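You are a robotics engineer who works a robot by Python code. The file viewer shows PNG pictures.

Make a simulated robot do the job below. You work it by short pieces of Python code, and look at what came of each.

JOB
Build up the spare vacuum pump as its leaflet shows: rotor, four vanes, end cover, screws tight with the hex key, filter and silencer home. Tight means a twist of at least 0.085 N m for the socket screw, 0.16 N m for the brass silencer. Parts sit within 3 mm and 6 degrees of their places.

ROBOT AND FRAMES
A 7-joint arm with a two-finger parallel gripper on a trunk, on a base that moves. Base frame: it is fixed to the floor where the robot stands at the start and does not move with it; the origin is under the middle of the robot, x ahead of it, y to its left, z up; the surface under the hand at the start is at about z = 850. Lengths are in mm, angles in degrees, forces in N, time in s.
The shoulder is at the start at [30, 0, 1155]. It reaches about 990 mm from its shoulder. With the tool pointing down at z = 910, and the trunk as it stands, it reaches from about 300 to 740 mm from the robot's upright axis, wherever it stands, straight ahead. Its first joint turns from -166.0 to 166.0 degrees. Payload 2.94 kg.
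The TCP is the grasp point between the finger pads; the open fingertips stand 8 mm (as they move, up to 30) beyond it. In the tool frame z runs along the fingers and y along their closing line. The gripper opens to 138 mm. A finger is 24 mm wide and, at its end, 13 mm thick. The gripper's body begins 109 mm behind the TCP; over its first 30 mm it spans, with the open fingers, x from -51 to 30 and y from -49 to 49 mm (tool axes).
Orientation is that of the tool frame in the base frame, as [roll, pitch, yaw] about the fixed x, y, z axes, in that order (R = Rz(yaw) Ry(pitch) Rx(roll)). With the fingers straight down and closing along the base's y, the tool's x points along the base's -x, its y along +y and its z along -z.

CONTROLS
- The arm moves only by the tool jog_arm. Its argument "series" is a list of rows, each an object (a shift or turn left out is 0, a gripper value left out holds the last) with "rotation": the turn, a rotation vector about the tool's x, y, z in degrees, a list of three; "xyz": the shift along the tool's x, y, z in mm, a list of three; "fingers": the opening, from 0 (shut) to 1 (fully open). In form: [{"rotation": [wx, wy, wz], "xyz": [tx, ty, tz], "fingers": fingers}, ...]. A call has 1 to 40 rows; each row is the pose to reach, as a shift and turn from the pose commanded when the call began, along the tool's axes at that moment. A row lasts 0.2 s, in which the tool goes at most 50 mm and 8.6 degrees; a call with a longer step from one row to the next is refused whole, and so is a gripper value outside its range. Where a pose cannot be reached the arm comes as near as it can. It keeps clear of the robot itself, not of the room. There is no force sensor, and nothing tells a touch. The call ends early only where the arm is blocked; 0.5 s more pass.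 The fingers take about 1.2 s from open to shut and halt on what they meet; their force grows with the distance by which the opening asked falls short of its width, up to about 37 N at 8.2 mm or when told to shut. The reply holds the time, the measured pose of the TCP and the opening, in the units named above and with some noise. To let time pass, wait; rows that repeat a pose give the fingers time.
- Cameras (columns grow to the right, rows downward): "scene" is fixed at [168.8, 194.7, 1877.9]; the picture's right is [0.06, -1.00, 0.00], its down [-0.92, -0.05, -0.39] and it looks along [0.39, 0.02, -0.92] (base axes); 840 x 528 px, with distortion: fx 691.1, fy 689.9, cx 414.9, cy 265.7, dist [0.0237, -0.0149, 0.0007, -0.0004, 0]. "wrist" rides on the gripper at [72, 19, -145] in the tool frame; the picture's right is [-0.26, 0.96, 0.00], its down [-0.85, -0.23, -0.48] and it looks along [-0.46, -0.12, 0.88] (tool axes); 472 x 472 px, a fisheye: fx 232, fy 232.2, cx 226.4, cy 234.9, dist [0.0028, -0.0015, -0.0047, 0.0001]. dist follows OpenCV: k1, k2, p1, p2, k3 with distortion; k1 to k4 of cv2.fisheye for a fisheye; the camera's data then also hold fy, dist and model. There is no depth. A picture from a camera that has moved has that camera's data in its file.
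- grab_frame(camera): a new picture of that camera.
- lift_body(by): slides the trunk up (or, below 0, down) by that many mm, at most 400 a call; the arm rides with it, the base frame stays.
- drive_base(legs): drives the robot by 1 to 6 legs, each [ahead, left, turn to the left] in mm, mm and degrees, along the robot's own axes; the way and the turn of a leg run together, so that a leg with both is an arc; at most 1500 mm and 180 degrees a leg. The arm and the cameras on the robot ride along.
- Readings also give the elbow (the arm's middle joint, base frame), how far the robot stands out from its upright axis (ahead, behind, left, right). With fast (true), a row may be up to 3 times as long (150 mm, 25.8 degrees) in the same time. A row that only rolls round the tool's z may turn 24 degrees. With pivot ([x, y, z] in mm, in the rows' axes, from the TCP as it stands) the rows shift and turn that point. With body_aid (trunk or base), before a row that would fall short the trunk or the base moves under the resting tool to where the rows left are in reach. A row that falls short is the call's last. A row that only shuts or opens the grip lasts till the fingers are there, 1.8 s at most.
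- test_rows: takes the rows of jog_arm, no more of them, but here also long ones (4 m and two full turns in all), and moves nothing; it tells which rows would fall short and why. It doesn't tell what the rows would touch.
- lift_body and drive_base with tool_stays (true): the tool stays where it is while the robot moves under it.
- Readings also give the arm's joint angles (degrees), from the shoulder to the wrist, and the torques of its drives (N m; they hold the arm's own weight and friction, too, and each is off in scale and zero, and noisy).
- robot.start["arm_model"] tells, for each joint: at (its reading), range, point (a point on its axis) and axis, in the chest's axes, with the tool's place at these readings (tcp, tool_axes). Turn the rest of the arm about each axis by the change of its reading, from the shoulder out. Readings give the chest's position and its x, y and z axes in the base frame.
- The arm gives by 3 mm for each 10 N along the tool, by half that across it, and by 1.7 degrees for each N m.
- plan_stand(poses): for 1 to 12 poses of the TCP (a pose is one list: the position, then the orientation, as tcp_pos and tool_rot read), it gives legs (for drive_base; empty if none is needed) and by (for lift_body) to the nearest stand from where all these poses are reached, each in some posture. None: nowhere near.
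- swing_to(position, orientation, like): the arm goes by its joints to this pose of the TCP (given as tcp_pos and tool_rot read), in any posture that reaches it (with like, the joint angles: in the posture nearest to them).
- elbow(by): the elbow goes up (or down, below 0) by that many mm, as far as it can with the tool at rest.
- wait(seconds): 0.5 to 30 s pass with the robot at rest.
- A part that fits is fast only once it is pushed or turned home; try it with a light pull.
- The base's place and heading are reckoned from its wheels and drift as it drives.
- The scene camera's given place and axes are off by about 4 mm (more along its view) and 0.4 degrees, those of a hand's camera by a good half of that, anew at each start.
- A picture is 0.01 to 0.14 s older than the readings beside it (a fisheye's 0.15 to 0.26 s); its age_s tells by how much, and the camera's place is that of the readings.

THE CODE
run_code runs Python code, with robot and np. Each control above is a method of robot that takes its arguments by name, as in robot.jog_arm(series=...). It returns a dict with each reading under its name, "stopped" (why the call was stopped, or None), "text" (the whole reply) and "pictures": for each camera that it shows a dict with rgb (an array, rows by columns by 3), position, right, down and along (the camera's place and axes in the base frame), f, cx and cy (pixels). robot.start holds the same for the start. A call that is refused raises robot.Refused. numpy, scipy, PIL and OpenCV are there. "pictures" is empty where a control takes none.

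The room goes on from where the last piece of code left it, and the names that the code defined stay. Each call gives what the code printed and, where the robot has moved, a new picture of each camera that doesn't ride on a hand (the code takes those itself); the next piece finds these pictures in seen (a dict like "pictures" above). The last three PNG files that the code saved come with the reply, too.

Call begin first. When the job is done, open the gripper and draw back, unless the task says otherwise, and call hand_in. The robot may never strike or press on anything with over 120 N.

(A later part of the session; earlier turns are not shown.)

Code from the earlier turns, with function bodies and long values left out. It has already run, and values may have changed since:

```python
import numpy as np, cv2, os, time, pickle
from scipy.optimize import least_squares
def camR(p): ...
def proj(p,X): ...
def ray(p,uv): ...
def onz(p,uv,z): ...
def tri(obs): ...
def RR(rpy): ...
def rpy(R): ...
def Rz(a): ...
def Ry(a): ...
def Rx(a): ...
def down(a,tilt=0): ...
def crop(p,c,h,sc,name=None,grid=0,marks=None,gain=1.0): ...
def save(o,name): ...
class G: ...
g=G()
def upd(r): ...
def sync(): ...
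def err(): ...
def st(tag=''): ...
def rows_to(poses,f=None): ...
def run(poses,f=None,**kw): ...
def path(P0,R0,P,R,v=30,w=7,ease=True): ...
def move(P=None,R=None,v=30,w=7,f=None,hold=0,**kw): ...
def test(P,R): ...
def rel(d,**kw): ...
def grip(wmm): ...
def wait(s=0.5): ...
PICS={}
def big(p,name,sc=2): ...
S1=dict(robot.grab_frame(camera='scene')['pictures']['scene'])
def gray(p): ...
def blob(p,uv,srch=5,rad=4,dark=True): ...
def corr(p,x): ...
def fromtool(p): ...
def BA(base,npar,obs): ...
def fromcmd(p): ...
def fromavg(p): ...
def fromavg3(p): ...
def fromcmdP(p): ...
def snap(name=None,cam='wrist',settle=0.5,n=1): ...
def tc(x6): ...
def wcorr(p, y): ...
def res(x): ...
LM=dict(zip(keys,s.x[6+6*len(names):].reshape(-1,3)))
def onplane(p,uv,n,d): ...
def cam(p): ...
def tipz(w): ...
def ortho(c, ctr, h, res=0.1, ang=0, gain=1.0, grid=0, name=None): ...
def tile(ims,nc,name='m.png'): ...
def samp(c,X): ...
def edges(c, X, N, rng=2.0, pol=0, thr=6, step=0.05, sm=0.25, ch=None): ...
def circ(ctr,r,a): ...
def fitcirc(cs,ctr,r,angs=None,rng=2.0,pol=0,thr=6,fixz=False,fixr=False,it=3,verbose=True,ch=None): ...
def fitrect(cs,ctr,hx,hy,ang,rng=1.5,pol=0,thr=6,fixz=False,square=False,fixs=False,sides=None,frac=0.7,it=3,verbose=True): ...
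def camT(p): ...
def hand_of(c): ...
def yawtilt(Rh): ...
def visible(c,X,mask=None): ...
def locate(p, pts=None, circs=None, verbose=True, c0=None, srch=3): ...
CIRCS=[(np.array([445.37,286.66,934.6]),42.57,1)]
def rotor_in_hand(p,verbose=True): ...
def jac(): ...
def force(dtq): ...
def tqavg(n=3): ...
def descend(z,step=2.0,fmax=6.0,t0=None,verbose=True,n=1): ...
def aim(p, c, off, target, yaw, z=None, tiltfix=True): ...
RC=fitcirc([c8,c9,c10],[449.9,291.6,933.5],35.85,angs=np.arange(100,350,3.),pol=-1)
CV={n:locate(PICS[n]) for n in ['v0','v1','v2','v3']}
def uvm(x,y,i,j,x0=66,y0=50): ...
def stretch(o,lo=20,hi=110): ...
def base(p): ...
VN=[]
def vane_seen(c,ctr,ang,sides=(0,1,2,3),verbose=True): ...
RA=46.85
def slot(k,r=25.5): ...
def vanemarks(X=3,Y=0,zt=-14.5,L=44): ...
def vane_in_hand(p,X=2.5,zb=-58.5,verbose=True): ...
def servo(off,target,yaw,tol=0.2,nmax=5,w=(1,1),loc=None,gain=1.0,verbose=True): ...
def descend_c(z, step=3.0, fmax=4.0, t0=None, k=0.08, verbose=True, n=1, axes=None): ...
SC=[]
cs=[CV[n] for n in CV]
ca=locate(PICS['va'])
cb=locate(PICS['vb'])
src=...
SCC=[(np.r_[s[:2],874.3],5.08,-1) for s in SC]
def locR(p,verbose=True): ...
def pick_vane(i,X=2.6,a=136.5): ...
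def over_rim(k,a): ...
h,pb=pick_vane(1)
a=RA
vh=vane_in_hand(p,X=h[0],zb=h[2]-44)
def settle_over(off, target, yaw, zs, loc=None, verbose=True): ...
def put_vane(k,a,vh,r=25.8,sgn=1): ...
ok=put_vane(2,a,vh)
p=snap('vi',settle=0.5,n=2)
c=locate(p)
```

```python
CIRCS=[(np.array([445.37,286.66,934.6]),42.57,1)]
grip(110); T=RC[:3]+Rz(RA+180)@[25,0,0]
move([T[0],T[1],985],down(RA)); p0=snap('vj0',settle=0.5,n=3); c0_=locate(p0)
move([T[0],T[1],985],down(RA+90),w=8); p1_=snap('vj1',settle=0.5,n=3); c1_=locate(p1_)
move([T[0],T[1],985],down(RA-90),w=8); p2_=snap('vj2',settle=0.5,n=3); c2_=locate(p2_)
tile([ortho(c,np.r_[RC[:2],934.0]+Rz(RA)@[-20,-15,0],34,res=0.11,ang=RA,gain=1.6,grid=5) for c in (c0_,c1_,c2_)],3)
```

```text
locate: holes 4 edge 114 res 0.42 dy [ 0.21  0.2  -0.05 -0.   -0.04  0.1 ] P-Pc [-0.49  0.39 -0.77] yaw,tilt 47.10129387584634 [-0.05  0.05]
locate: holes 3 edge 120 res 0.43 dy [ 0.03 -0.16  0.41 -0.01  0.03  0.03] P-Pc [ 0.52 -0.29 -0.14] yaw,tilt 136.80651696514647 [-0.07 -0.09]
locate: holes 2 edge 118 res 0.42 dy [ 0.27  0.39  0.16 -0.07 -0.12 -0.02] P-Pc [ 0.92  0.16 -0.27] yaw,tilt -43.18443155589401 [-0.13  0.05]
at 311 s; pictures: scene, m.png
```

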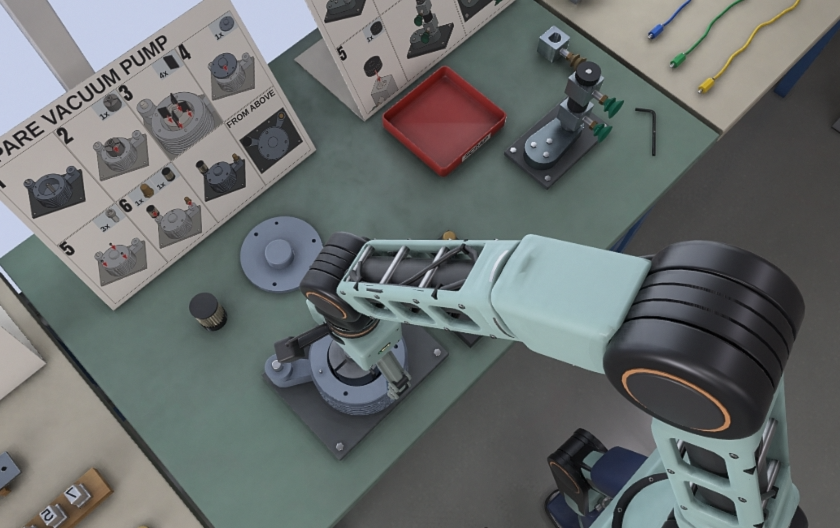

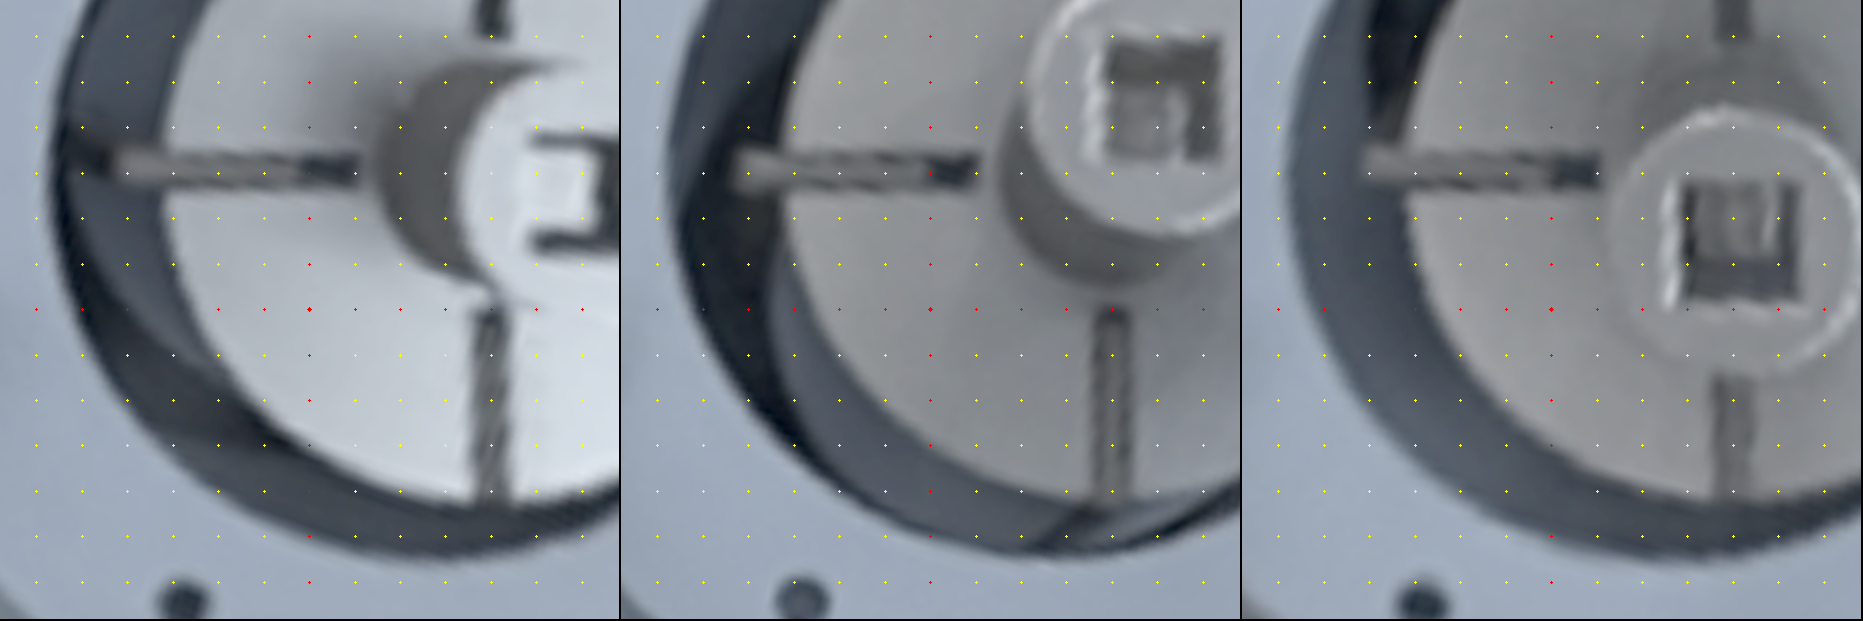

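```python
def pick_vane(i,X=2.6,a=136.5,zg=917,off=(0.2,-1.3)):
    V=np.r_[VN[i][:2],898.9]; T=V-Rz(a)@[X,0,0]+[off[0],off[1],0]
    if g.Pc[2]<1015: move([g.Pc[0],g.Pc[1],1015])
    move([T[0],T[1],1015],down(a),w=8); grip(18); move([T[0],T[1],935],v=15)
    p=snap('va',settle=0.5,n=1); c=locR(p); P,Rh=hand_of(c); print('vane in hand',Rh.T@(V-P))
    d=V-(P+Rz(a)@[X,0,0]); move([g.Pc[0]+0.6*d[0],g.Pc[1]+0.6*d[1],zg],v=6)
    for k in range(3):
        p=snap('vb',settle=0.5,n=1); c=locR(p); P,Rh=hand_of(c); h=Rh.T@(V-P); print('vane in hand',h)
        if abs(h[0]-X)<0.8 and abs(h[1])<0.7 or k==2: break
        move(g.Pc+0.7*Rz(a)@[h[0]-X,h[1],0])
    t0=tqavg(2); grip(0); print('w',g.w,'F',force(tqavg(1)-t0))
    assert 2.5<g.w<5.5
    rel([0,0,5],v=3); F=force(tqavg(1)-t0); print('F',F); assert abs(F[2])<3
    rel([0,0,25],v=5); move([g.Pc[0],g.Pc[1],1025],v=20)
    return h,p
def over_rim(k,a):
    T=RC[:3]+Rz(RA+90*k)@[{0:44,1:52,2:60,3:52}[k],0,0]
    move([T[0],T[1],1025],down(a),v=25,w=8); move([T[0],T[1],1012],v=10)
move([g.Pc[0],g.Pc[1],1015])
h,pb=pick_vane(2); a=RA-90; over_rim(1,a)
p=snap('vg',settle=0.5,n=3); vh=vane_in_hand(p,X=h[0],zb=h[2]-44); print(h,vh)
tile([crop(pb,(220,205),(30,35),12,gain=1.8),crop(p,(220,205),(30,35),12,gain=1.3,marks=proj(camT(p),vanemarks(vh[0],vh[1],h[2])),grid=10)],2)
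```

```text
locate: holes 0 edge 48 res 0.29 dy [-0.39  0.46  0.31 -0.    0.   -0.  ] P-Pc [-0.5   0.83  0.55] yaw,tilt 136.48287456694618 [ 0.2  -0.23]
vane in hand [  2.51  -0.53 -36.66]
locate: holes 0 edge 48 res 0.28 dy [-0.41  0.84  0.35  0.   -0.   -0.03] P-Pc [-0.27  1.35 -0.44] yaw,tilt 136.44601920786297 [ 0.14 -0.22]
vane in hand [  2.37   0.34 -17.67]
w 3.9 F [-0.13 -0.04  0.11]
F [-0.15 -0.14  0.82]
vane X 2.47 (28) left edge [-1.8  -1.75 -1.7  -1.65 -1.6  -1.6  -1.6  -1.6 ] (25) right [2.05 2.35 2.6  2.75] (25)
[  2.37   0.34 -17.67] [  2.47   0.17 -61.67]
at 338 s; pictures: scene, m.png
```

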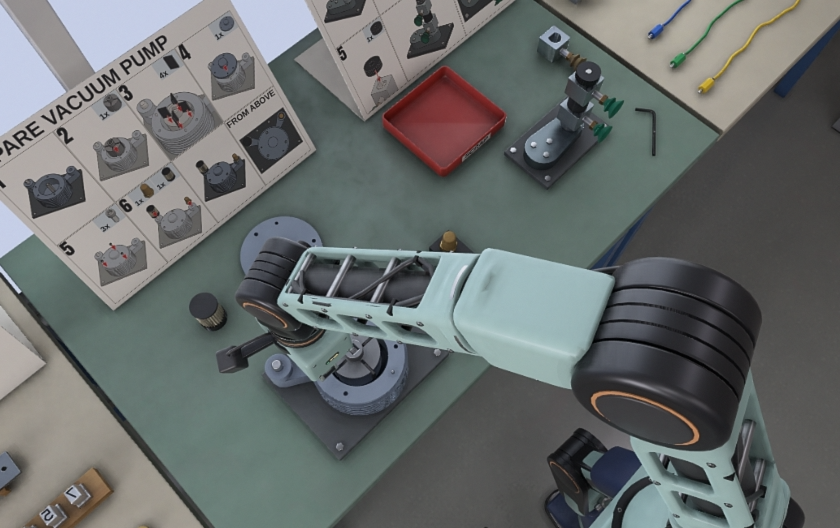

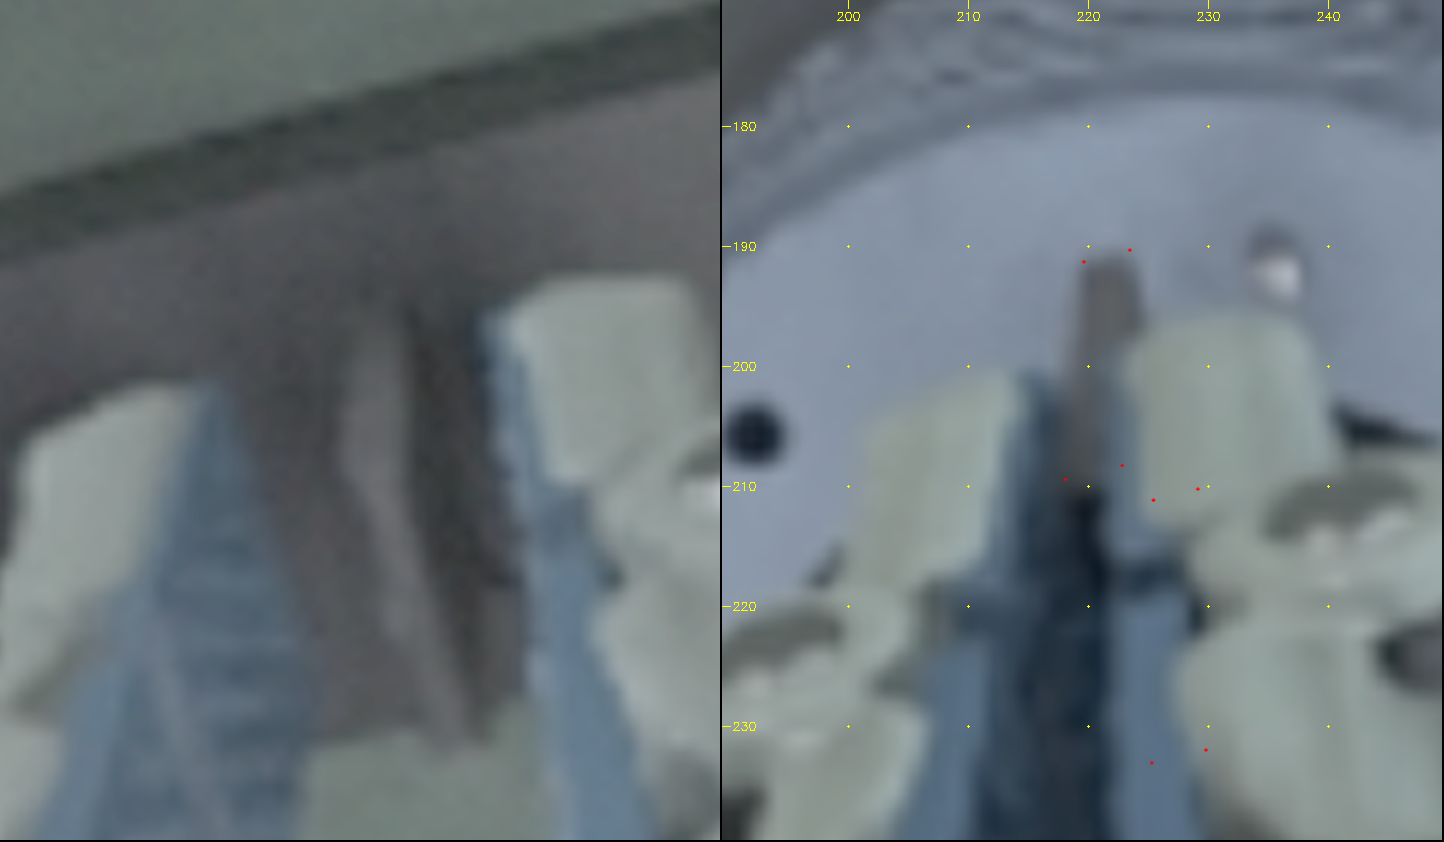

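```python
S=slot(2,44.6); T=S-Rz(a)@vh
move([T[0]-0.4,T[1]-0.2,1012],v=10); zc=934.3-vh[2]
Pc,D=settle_over(vh,S,a,[zc+10,zc+6,zc+3]); t0=tqavg(3)
move(np.r_[Pc[:2],zc+2]); hit=descend_c(zc-5,step=1.5,fmax=2,t0=t0,k=0.04)
if not hit: hit=descend_c(969,step=4,fmax=2,t0=t0)
assert not hit
u=Rz(RA)@[1,0,0]
for i in range(9):
    rel(u*(1.2 if i<4 else 0.6),v=2); F=force(tqavg(1)-t0); p=snap('sv',settle=0); c=locate(p,verbose=False); P,Rh=hand_of(c); b=P+Rh@vh
    print('r',-(b-RC[:3])@u,'F along',F@u,F)
    if F@u<-1.2: break
crop(p,(220,205),(50,50),8,'m.png',gain=1.6);
```

```text
e(along,across) [  1.61   0.74 943.72] yaw -43.23 tilt [0.02 0.2 ]
  e(along,across) [ -1.5   -0.5  940.58] yaw -43.21 tilt [0.08 0.14]
  e(along,across) [ -0.69   0.4  937.55] yaw -43.23 tilt [0.11 0.2 ]
z 996.5 ez -0.8 F [ 0.03  0.04 -0.21]
z 995.0 ez -1.0 F [-0.03  0.06 -0.19]
z 993.5 ez -0.6 F [ 0.06  0.09 -0.09]
z 992.0 ez -1.1 F [ 0.1  -0.02 -0.03]
z 991.0 ez 0.0 F [-0.11  0.06  0.05]
z 987.0 ez -1.2 F [-0.07  0.09  0.19]
z 983.0 ez -0.6 F [ 0.17  0.1  -0.06]
z 979.0 ez -0.8 F [ 0.    0.13 -0.39]
z 975.0 ez -0.2 F [ 0.08  0.11 -0.07]
z 971.0 ez -0.5 F [-0.1   0.08 -0.2 ]
z 969.0 ez -0.2 F [ 0.19  0.03 -0.42]
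r 43.40910000907804 F along 0.2543628162946956 [0.27 0.1  0.18]
r 42.67589216262611 F along -0.017153068103871183 [-0.02 -0.01  0.02]
r 40.929268960387816 F along 0.17224464829581135 [ 0.17  0.08 -0.61]
r 40.33395082753265 F along 0.23171880976939646 [ 0.22  0.11 -0.36]
r 40.34052685972183 F along 0.19918571986482325 [ 0.06  0.21 -0.01]
r 39.56076887755566 F along -0.05146432838723015 [ 0.08 -0.14 -0.06]
r 38.892825527283335 F along 0.07294085309216723 [-0.02  0.12 -0.62]
r 38.88136566886659 F along 0.12980171140667324 [-0.01  0.19  0.11]
r 37.49044434408523 F along 0.11637557730127847 [ 0.12  0.05 -0.12]
at 366 s; pictures: scene, m.png
```

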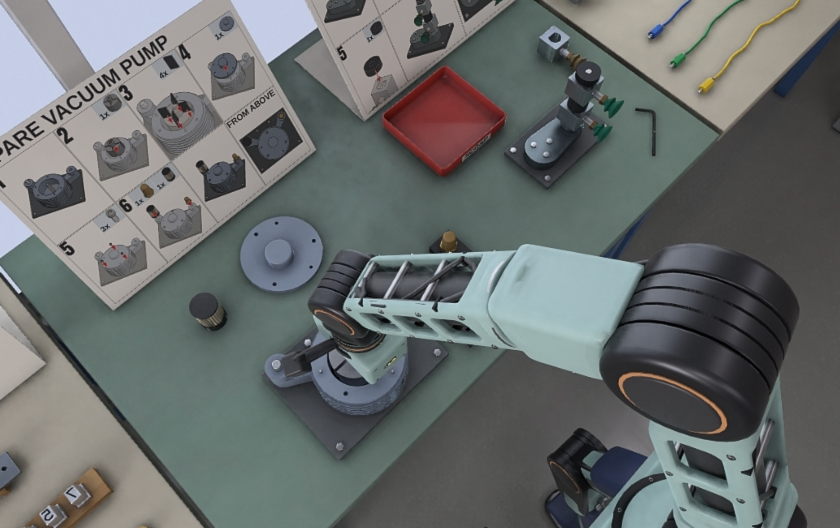

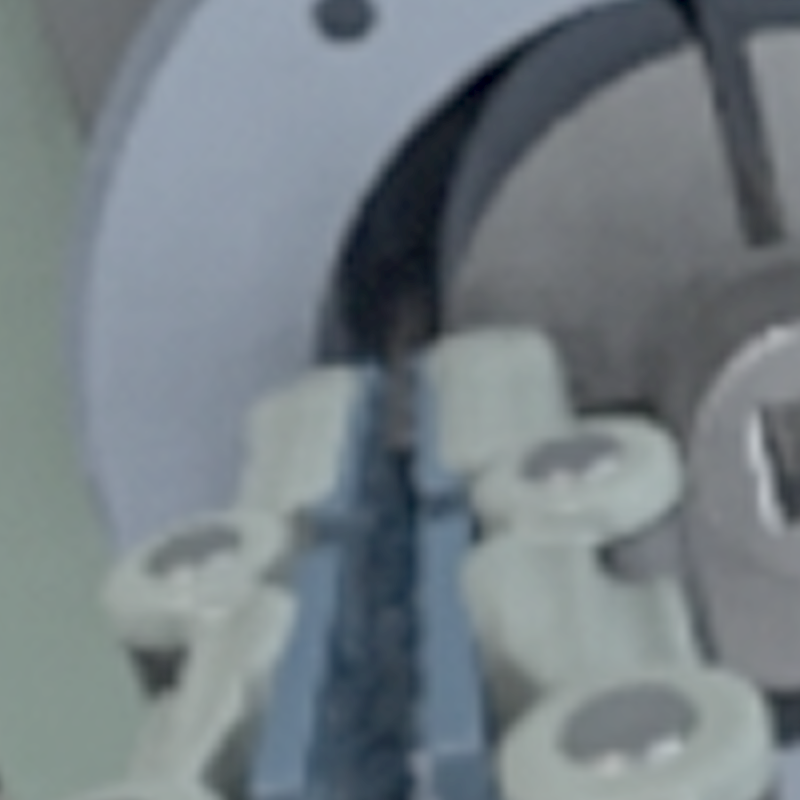

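```python
rel(-u*3,v=2); move([g.Pc[0],g.Pc[1],1012],v=8)
T=RC[:3]+Rz(RA+90)@[52,0,0]; move([T[0],T[1],1012],v=10)
p=snap('vg',settle=0.5,n=3); vh2=vane_in_hand(p,X=h[0],zb=h[2]-44); print(vh,vh2)
T=RC[:3]+Rz(RA+90)@[28,0,0]+Rz(RA)@[14,0,0]; move([T[0],T[1],1025],v=10); T=RC[:3]+Rz(RA)@[30,28,0]; move([T[0],T[1],1025],v=10)
p=snap('vk',settle=0.5,n=2); c=locate(p)
ortho(c,RC[:3],50,res=0.12,ang=RA,gain=1.5,grid=5,name='m.png');
```

```text
vane X 2.47 (28) left edge [-1.8  -1.8  -1.75 -1.7  -1.65 -1.7  -1.75 -2.35] (24) right [1.85 1.9  2.05 2.35] (24)
[  2.47   0.17 -61.67] [  2.47   0.05 -61.67]
locate: holes 1 edge 73 res 0.43 dy [ 0.67 -0.1  -0.61 -0.06 -0.02 -0.04] P-Pc [ 0.86 -0.98 -0.75] yaw,tilt -43.2881119958987 [0.1  0.18]
at 376 s; pictures: scene, m.png
```

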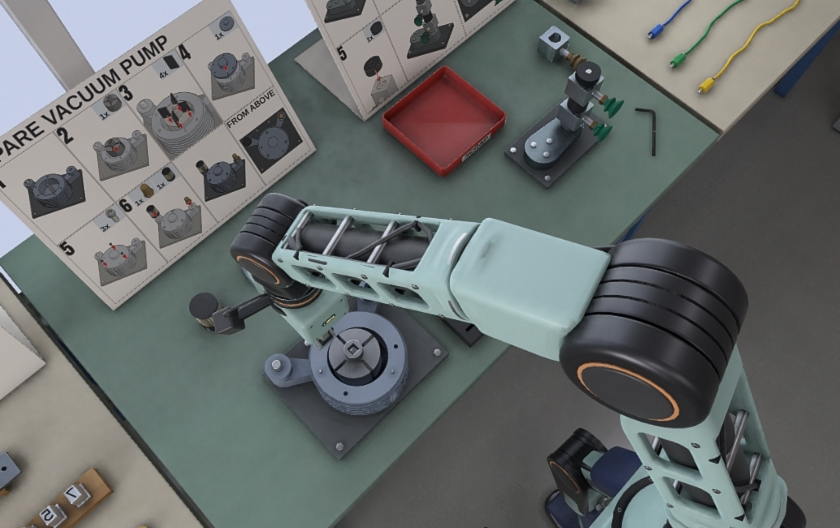

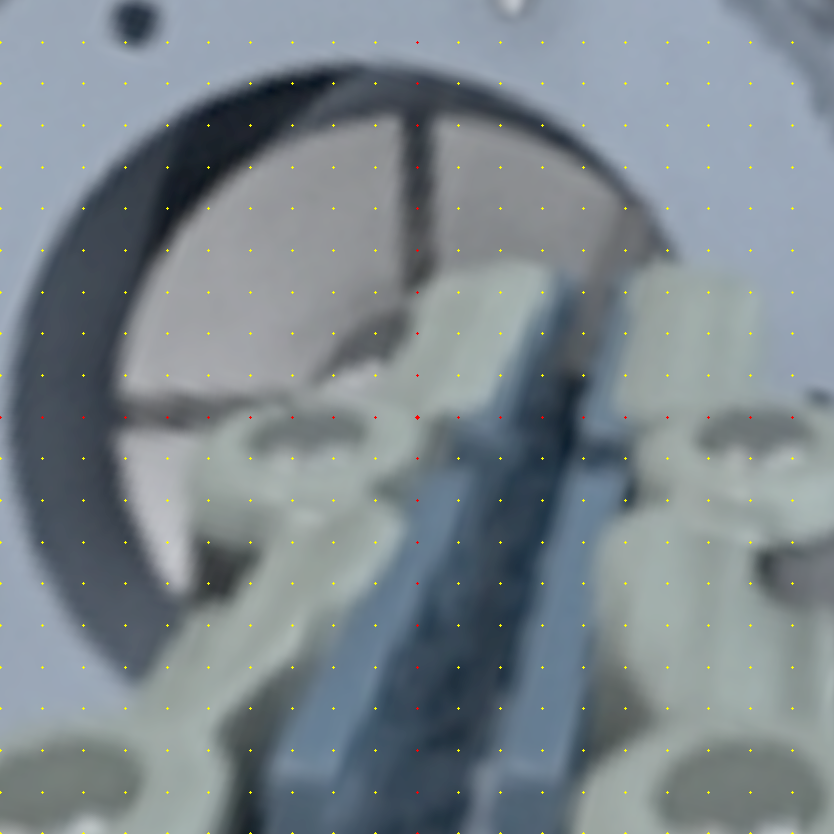

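```python
vh=np.array([2.47,0.1,-61.67])
def put_vane(k,a,vh,r=25.8,tries=((0,0),(0,0),(0,0.5),(0,-0.5),(0,0),(0,0.9),(0,-0.9)),zend=965.5):
    S=slot(k,r); T=S-Rz(a)@vh
    move([T[0],T[1],g.Pc[2]],v=10); zc=934.3-vh[2]
    Pc,D=settle_over(vh,S,a,[zc+7,zc+6,zc+5,zc+4,zc+3]); zc=934.3-D[2]
    t0=tqavg(3); g.t0=t0
    for dx,dy in tries:
        move(np.r_[Pc[:2],zc+1.5]+Rz(a)@[dx,dy,0],v=3)
        hit=descend_c(zc-5,step=1.3,fmax=2.5,t0=t0,k=0.04)
        if not hit: break
        p=snap('touch',settle=0); c=locate(p,verbose=False); P,Rh=hand_of(c)
        print('touch at',Rz(a).T@(P+Rh@vh-S)); move([g.Pc[0],g.Pc[1],zc+1.5],v=3)
    if hit: return False
    hit=descend_c(zend,step=4,fmax=4,t0=t0)
    if hit: return False
    grip(8); wait(0.5); grip(14); move([g.Pc[0],g.Pc[1],1000],v=8); grip(100); return True
T=slot(1,30)-Rz(a)@vh; move([T[0],T[1],1025],v=15)
ok=put_vane(1,a,vh,r=26.0); print(ok)
p=snap('vi',settle=0.5,n=2); c=locate(p)
ortho(c,RC[:3],50,res=0.12,ang=RA,gain=1.5,grid=5,name='m.png');
```

```text
e(along,across) [  0.83  -0.02 940.8 ] yaw -43.21 tilt [-0.07  0.09]
  e(along,across) [  0.12   0.73 939.75] yaw -43.22 tilt [-0.07  0.07]
  e(along,across) [ -0.53  -0.18 938.52] yaw -43.19 tilt [-0.18  0.08]
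  e(along,across) [  0.19  -0.74 937.65] yaw -43.19 tilt [-0.15  0.12]
  e(along,across) [  0.18  -0.76 936.55] yaw -43.24 tilt [-0.11  0.05]
z 996.8 ez 0.2 F [ 0.06  0.09 -0.41]
z 995.5 ez -1.7 F [ 0.05  0.04 -0.28]
z 994.2 ez -0.9 F [-0.19 -0.16 -0.49]
z 992.9 ez -1.0 F [-0.16 -0.16 -0.55]
z 991.6 ez -1.8 F [ 0.04  0.09 -0.32]
z 987.6 ez -1.1 F [ 0.   -0.06 -0.89]
z 983.6 ez -0.4 F [ 0.45  0.57 -0.56]
z 979.6 ez -0.2 F [-0.02 -0.16 -0.44]
z 975.6 ez -2.6 F [ 0.07  0.16 -0.77]
z 971.6 ez -0.7 F [ 0.15  0.27 -0.64]
z 967.6 ez -0.2 F [ 0.08  0.12 -0.46]
z 965.5 ez -0.3 F [-0.06  0.11 -0.3 ]
True
locate: holes 4 edge 120 res 0.43 dy [ 0.39  0.5   0.01 -0.06 -0.03 -0.01] P-Pc [ 1.15  0.59 -0.53] yaw,tilt -43.19735502194348 [0.08 0.19]
at 406 s; pictures: scene, m.png
```

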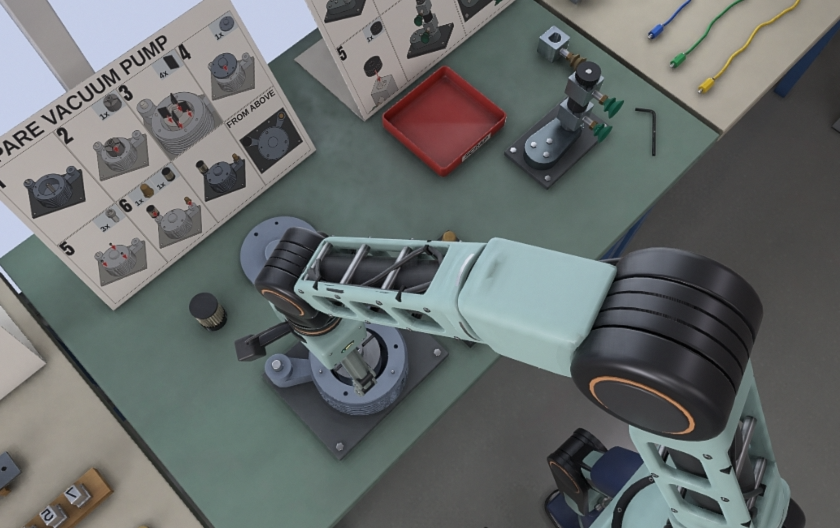

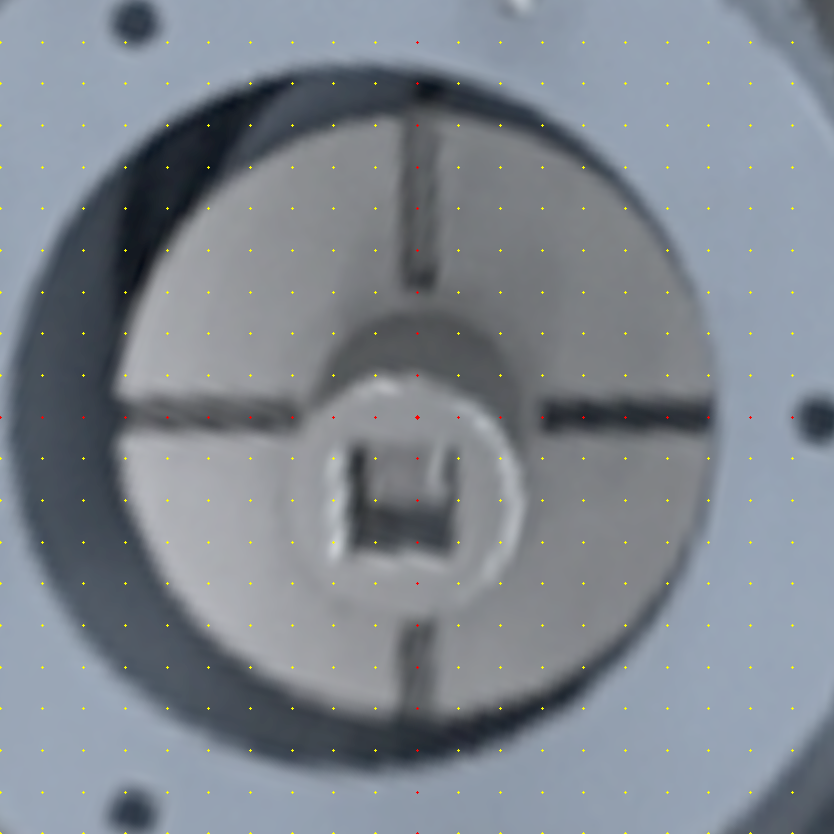

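```python
grip(110); T=RC[:3]+Rz(RA+90)@[10,0,0]
move([T[0],T[1],985],down(RA-90)); p0=snap('vj0',settle=0.5,n=3); c0_=locate(p0)
move([T[0],T[1],985],down(RA),w=8); p1_=snap('vj1',settle=0.5,n=3); c1_=locate(p1_)
move([T[0],T[1],985],down(RA+90),w=8); p2_=snap('vj2',settle=0.5,n=3); c2_=locate(p2_)
def vane_strips(cs):
    return [stretch(ortho(c,np.r_[RC[:2],934.1]+Rz(RA+90*k)@[28,0,0],(19,5),res=0.065,ang=RA+90*k,grid=2),20,170) for k in range(4) for c in cs]
tile(vane_strips((c0_,c1_,c2_)),3)
```

```text
locate: holes 4 edge 120 res 0.29 dy [ 0.05 -0.09  0.77 -0.04 -0.04 -0.05] P-Pc [ 0.28 -0.73  0.81] yaw,tilt -43.2500644627272 [0.1  0.15]
locate: holes 3 edge 118 res 0.42 dy [ 0.49  0.23 -0.02 -0.07  0.02 -0.  ] P-Pc [0.63 0.76 0.13] yaw,tilt 46.87693377071835 [ 0.14 -0.17]
locate: holes 4 edge 120 res 0.43 dy [0.36 0.41 0.25 0.01 0.02 0.04] P-Pc [0.72 0.05 0.11] yaw,tilt 136.76894359931802 [0.21 0.08]
at 418 s; pictures: scene, m.png
```

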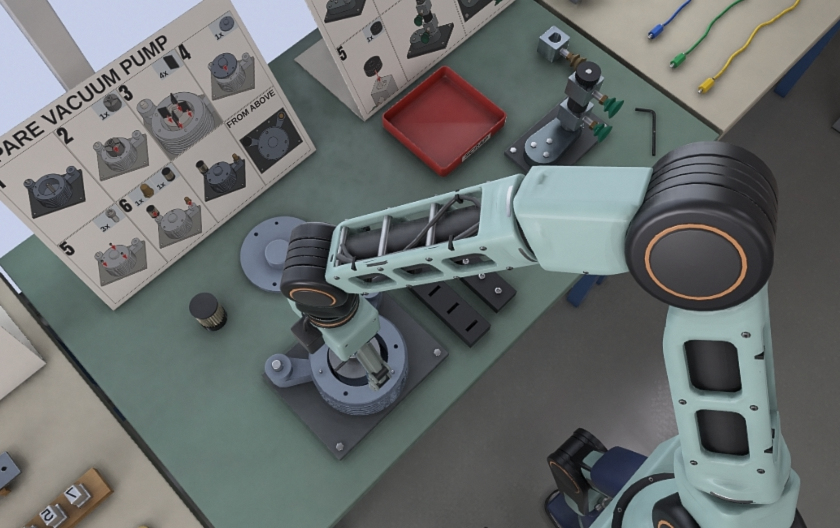

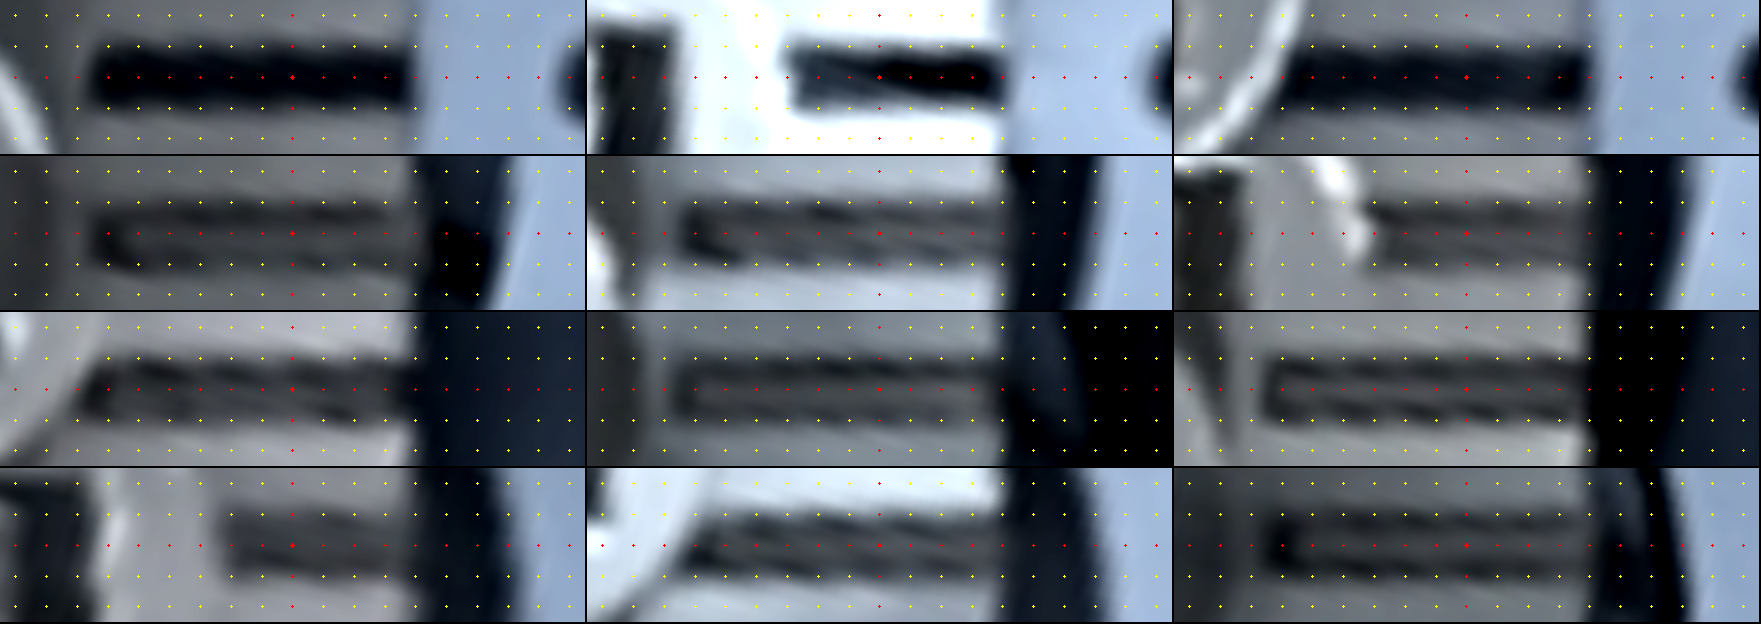

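```python
move([g.Pc[0],g.Pc[1],1015])
h,pb=pick_vane(3); a=RA+180
T=RC[:3]+Rz(RA)@[44,0,0]+Rz(RA)@[0,-14,0]; print(test([T[0],T[1],1025],down(a-1)))
move([T[0],T[1],1025],down(a),v=25,w=8); move([T[0],T[1],1012],v=10)
p=snap('vg',settle=0.5,n=3); st(); vh=vane_in_hand(p,X=h[0],zb=h[2]-44); print(h,vh)
tile([crop(pb,(220,205),(30,35),12,gain=1.8),crop(p,(220,205),(30,35),12,gain=1.3,marks=proj(camT(p),vanemarks(vh[0],vh[1],h[2])),grid=10)],2)
```

```text
locate: holes 2 edge 55 res 0.4 dy [-0.69  1.07 -0.08 -0.02 -0.05 -0.07] P-Pc [-1.42  1.76 -0.85] yaw,tilt 136.35438408761206 [0.15 0.1 ]
vane in hand [  1.38  -0.62 -35.25]
locate: holes 1 edge 48 res 0.29 dy [-0.08  0.56  0.11 -0.04 -0.   -0.02] P-Pc [ 0.    1.07 -0.66] yaw,tilt 136.3828406759736 [0.21 0.12]
vane in hand [  3.6    0.22 -17.45]
locate: holes 1 edge 48 res 0.36 dy [-0.4   0.34  0.33 -0.05  0.   -0.  ] P-Pc [-0.35  0.56 -0.51] yaw,tilt 136.35849359444876 [0.22 0.05]
vane in hand [  2.99  -0.54 -17.59]
w 3.7 F [0.09 0.06 0.02]
F [-0.07 -0.07 -0.49]
every row is in reach
 t 441.1 P [ 491.1  314.6 1012.6] rpy [-179.9, 0.2, 46.8] w 3.7 e [1.07 0.65 0.6 ] [-0.08  0.21 -0.05] q [  34.5   45.1   65.2   98.2  -44.3   66.9 -136.2] tq [ -0.21 -15.36   6.44  -5.85   0.03   0.    -0.03] cz 1156.4 
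vane X 3.24 (39) left edge [-2.05 -1.95 -1.95 -1.9  -1.85 -1.8  -1.75 -1.75] (36) right [1.6  1.75 1.85 2.05] (35)
[  2.99  -0.54 -17.59] [  3.24  -0.08 -61.59]
at 441 s; pictures: scene, m.png
```

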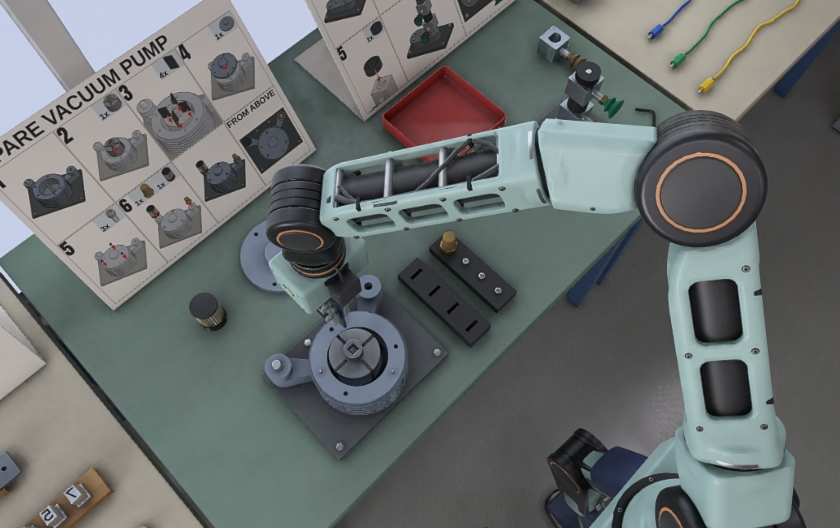

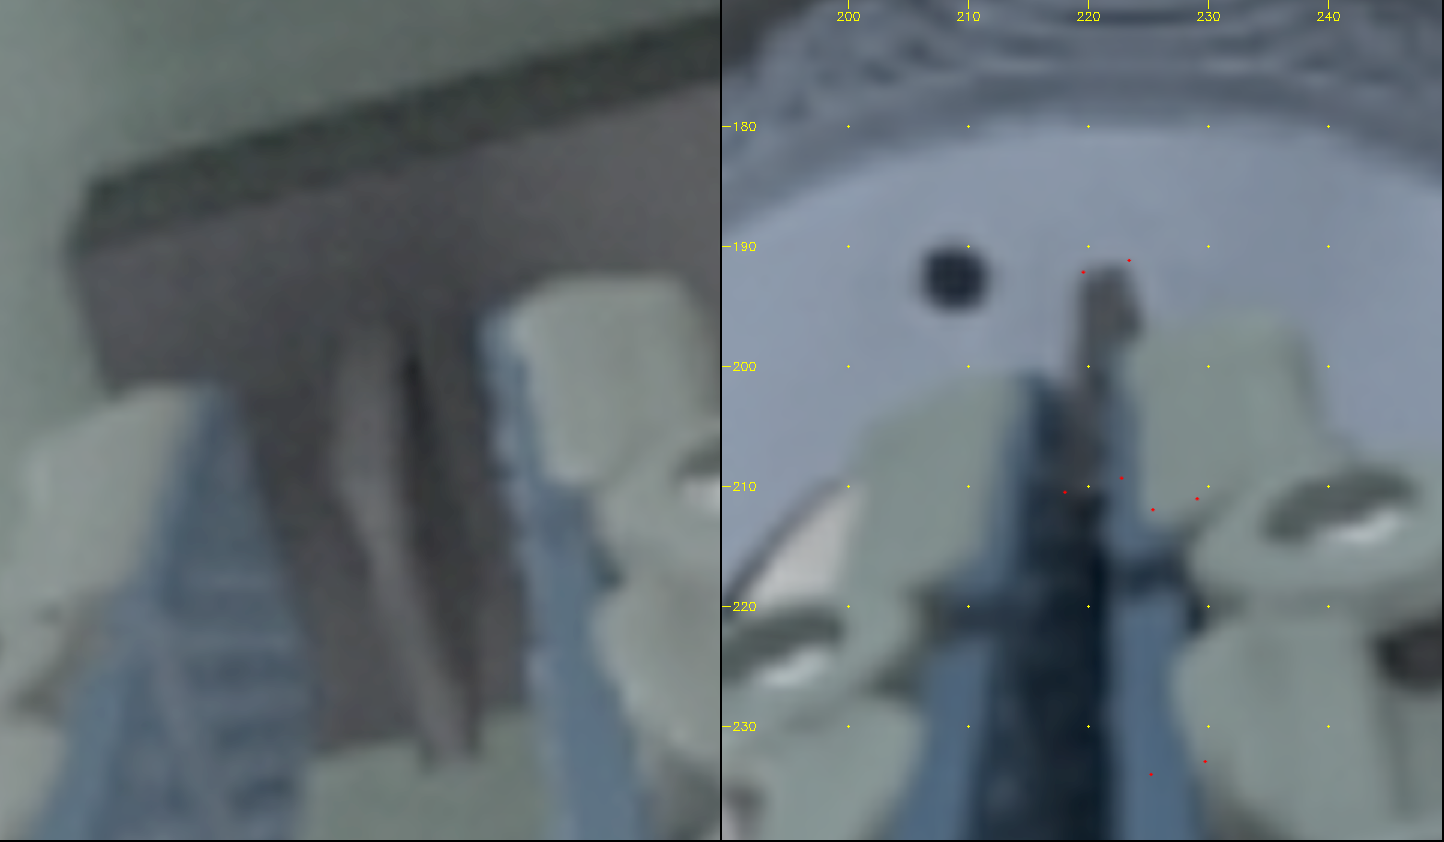

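```python
vh=np.array([3.05,-0.05,-61.6])
ok=put_vane(0,a,vh,r=25.35,tries=((0,0),(0,0),(0.4,0),(-0.4,0),(0,0.4),(0,-0.4))); print(ok)
p=snap('vi',settle=0.5,n=2); c=locate(p)
ortho(c,RC[:3],50,res=0.12,ang=RA,gain=1.5,grid=5,name='m.png');
```

```text
e(along,across) [  0.75   0.57 940.94] yaw -133.27 tilt [0.08 0.02]
  e(along,across) [ -0.12  -0.21 940.07] yaw -133.27 tilt [0.14 0.01]
  e(along,across) [ -0.72   0.56 938.74] yaw -133.25 tilt [0.16 0.07]
  e(along,across) [ -0.04  -0.17 938.01] yaw -133.28 tilt [0.12 0.03]
  e(along,across) [ -0.02  -0.16 936.74] yaw -133.27 tilt [0.14 0.09]
z 996.5 ez -0.3 F [-0.05  0.   -0.2 ]
z 995.2 ez -1.0 F [-0.06  0.   -0.31]
z 993.9 ez -1.1 F [ 0.25  0.06 -0.91]
z 992.6 ez -0.0 F [ 0.16 -0.06 -0.35]
z 991.3 ez -0.7 F [ 0.04  0.05 -0.7 ]
z 987.3 ez -1.0 F [ 0.02  0.16 -0.42]
z 983.3 ez -0.4 F [ 0.14 -2.89  0.89]
z 979.3 ez -0.6 F [ 0.18 -0.3   0.47]
z 975.3 ez -1.0 F [ 0.03  0.03 -0.54]
z 971.3 ez -0.6 F [ 0.12  0.06 -0.79]
z 967.3 ez -0.5 F [ 0.23 -0.01 -0.16]
z 965.5 ez -0.5 F [ 0.16 -0.   -0.56]
True
locate: holes 4 edge 119 res 0.43 dy [ 0.44  0.23 -0.14  0.07 -0.   -0.11] P-Pc [ 0.91 -0.07 -0.04] yaw,tilt -133.26091575522935 [ 0.15 -0.01]
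at 469 s; pictures: scene, m.png
```

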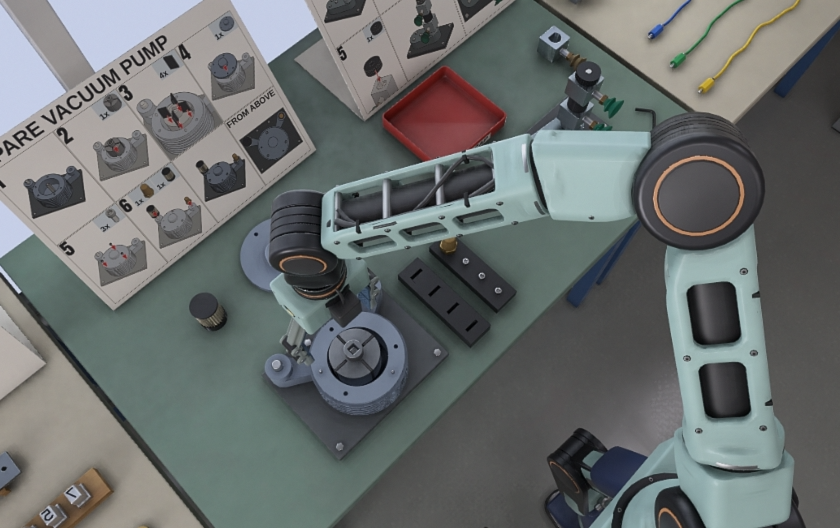

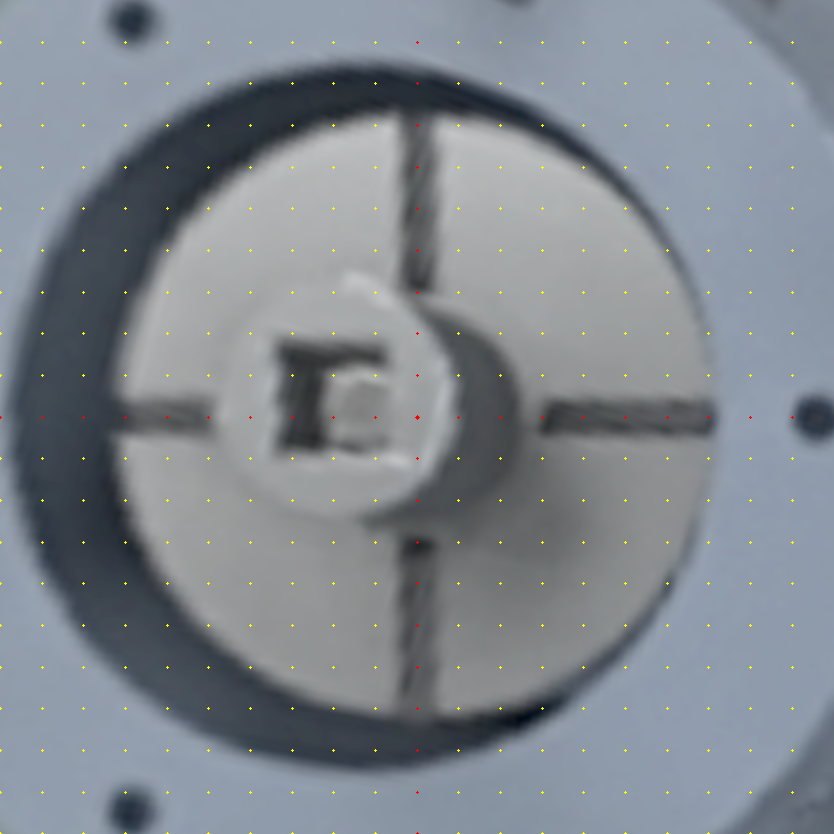

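```python
pickle.dump({k:{a:b for a,b in v.items() if a!='_co'} for k,v in PICS.items()},open('pics.pk','wb'))
grip(138); move([g.Pc[0],g.Pc[1],1030]); move([500,340,1030],down(140),w=8); move([540,380,1030],down(48),w=8)
print(test([575,455,1030],down(48,-45)))
move([575,455,1030],down(48,-45),w=6); p=snap('L0',settle=0.5,n=3); st(); big(p,'w.png',2.5)
```

```text
every row is in reach
 t 480.9 P [ 575.8  455.8 1029. ] rpy [179.8, 44.5, -132.1] w 137.8 e [ 0.8  0.8 -1. ] [-0.28  0.44  0.04] q [-29.8  31.1 -19.8 106.2 -47.2   1.1  62.6] tq [ -0.17 -17.58  -2.45  -7.43   0.    -0.58   0.01] cz 1155.8
at 481 s; pictures: scene, w.png
```

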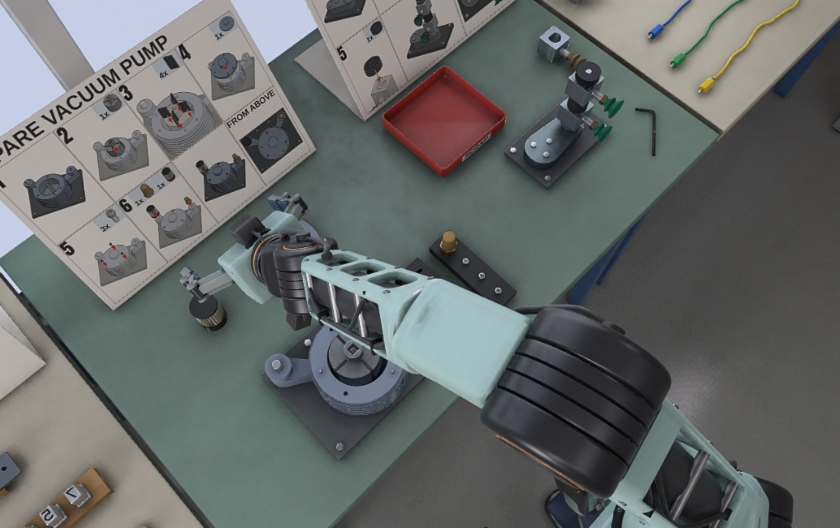

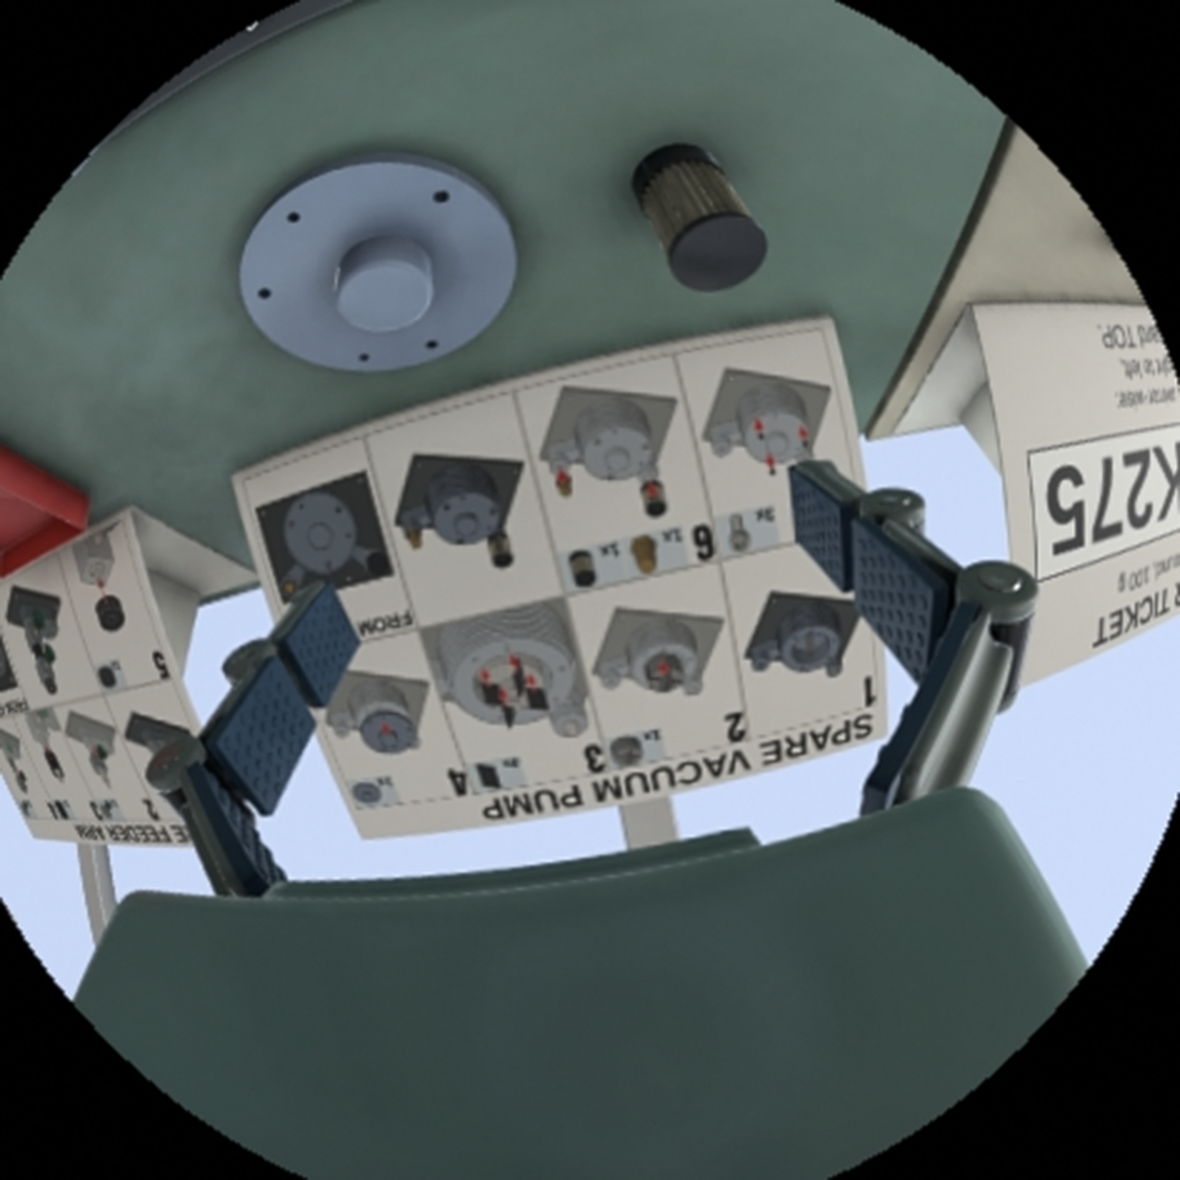

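```python
cL=cam(PICS['L0'])
# refit the scene camera to the places known from the hand camera
sp={'hA':(395.8,346),'hB':(345.3,393),'hC':(331,329),'port':(368,285.7),'k1':(310.7,266.7),'k2':(274.3,284),'k3':(313.7,240.3),'k4':(276.3,223),'k5':(255.7,234)}
so=[(LM[k],blob(S1,uv,srch=2,rad=5 if k=='port' else 3)[0]) for k,uv in sp.items()]
so+=[(np.r_[SC[i][:2],874.3],blob(S1,uv,srch=2,rad=5,dark=False)[0]) for i,uv in enumerate([(498,290),(481.6,275.5),(465.5,260.5)])]
s=least_squares(lambda x:np.r_[np.concatenate([(proj(corr(S1,x),X)[0]-uv)/0.3 for X,uv in so]),x/np.array([10,10,8,1,1,1])],np.zeros(6)); SCX=s.x; print(SCX,np.abs(s.fun[:-6]).max()*0.3)
def scam(p): 
    q=corr(p,SCX); q.pop('_co',None); return q
SS=scam(S1)
A=tri([(SS,(114,309)),(cL,(832/2.5,317/2.5))]);B_=tri([(SS,(316,151)),(cL,(232/2.5,474/2.5))]);C_=tri([(SS,(230.5,11)),(cL,(355/2.5,805/2.5))]);print(A,B_,C_)
A,B_,C_=A[0],B_[0],C_[0]; e1=(B_-A)/np.linalg.norm(B_-A); nL=np.cross(e1,C_-A); nL/=np.linalg.norm(nL); e2=np.cross(nL,e1); print(e1,e2,nL,(C_-A)@e2,np.linalg.norm(B_-A))
def leaf(c,u0,u1,v0,v1,res=0.2):
    uu,vv=np.meshgrid(np.arange(u0,u1,res),np.arange(v1,v0,-res)); X=A+uu.reshape(-1,1)*e1+vv.reshape(-1,1)*e2
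    uv=proj(c,X).astype(np.float32).reshape(uu.shape+(2,)); return cv2.remap(c['rgb'],uv[...,0],uv[...,1],cv2.INTER_CUBIC)
save(leaf(SS,0,420,0,300,0.25),'m.png')
```

```text
[  1.71 -10.37  12.09  -0.2   -0.3   -1.17] 0.21240138206900383
(array([526.56, 674.1 , 860.84]), [[-0.0, 0.6], [-0.3, 0.4]]) (array([827.07, 392.34, 857.03]), [[-1.3, -0.2], [-1.1, -0.4]]) (array([ 917.21,  494.31, 1084.99]), [[-1.0, 0.1], [-0.7, 0.0]])
[ 0.73 -0.68 -0.01] [0.36 0.37 0.86] [-0.58 -0.63  0.51] 265.4252183298179 411.95896586790417
at 481 s; pictures: m.png
```

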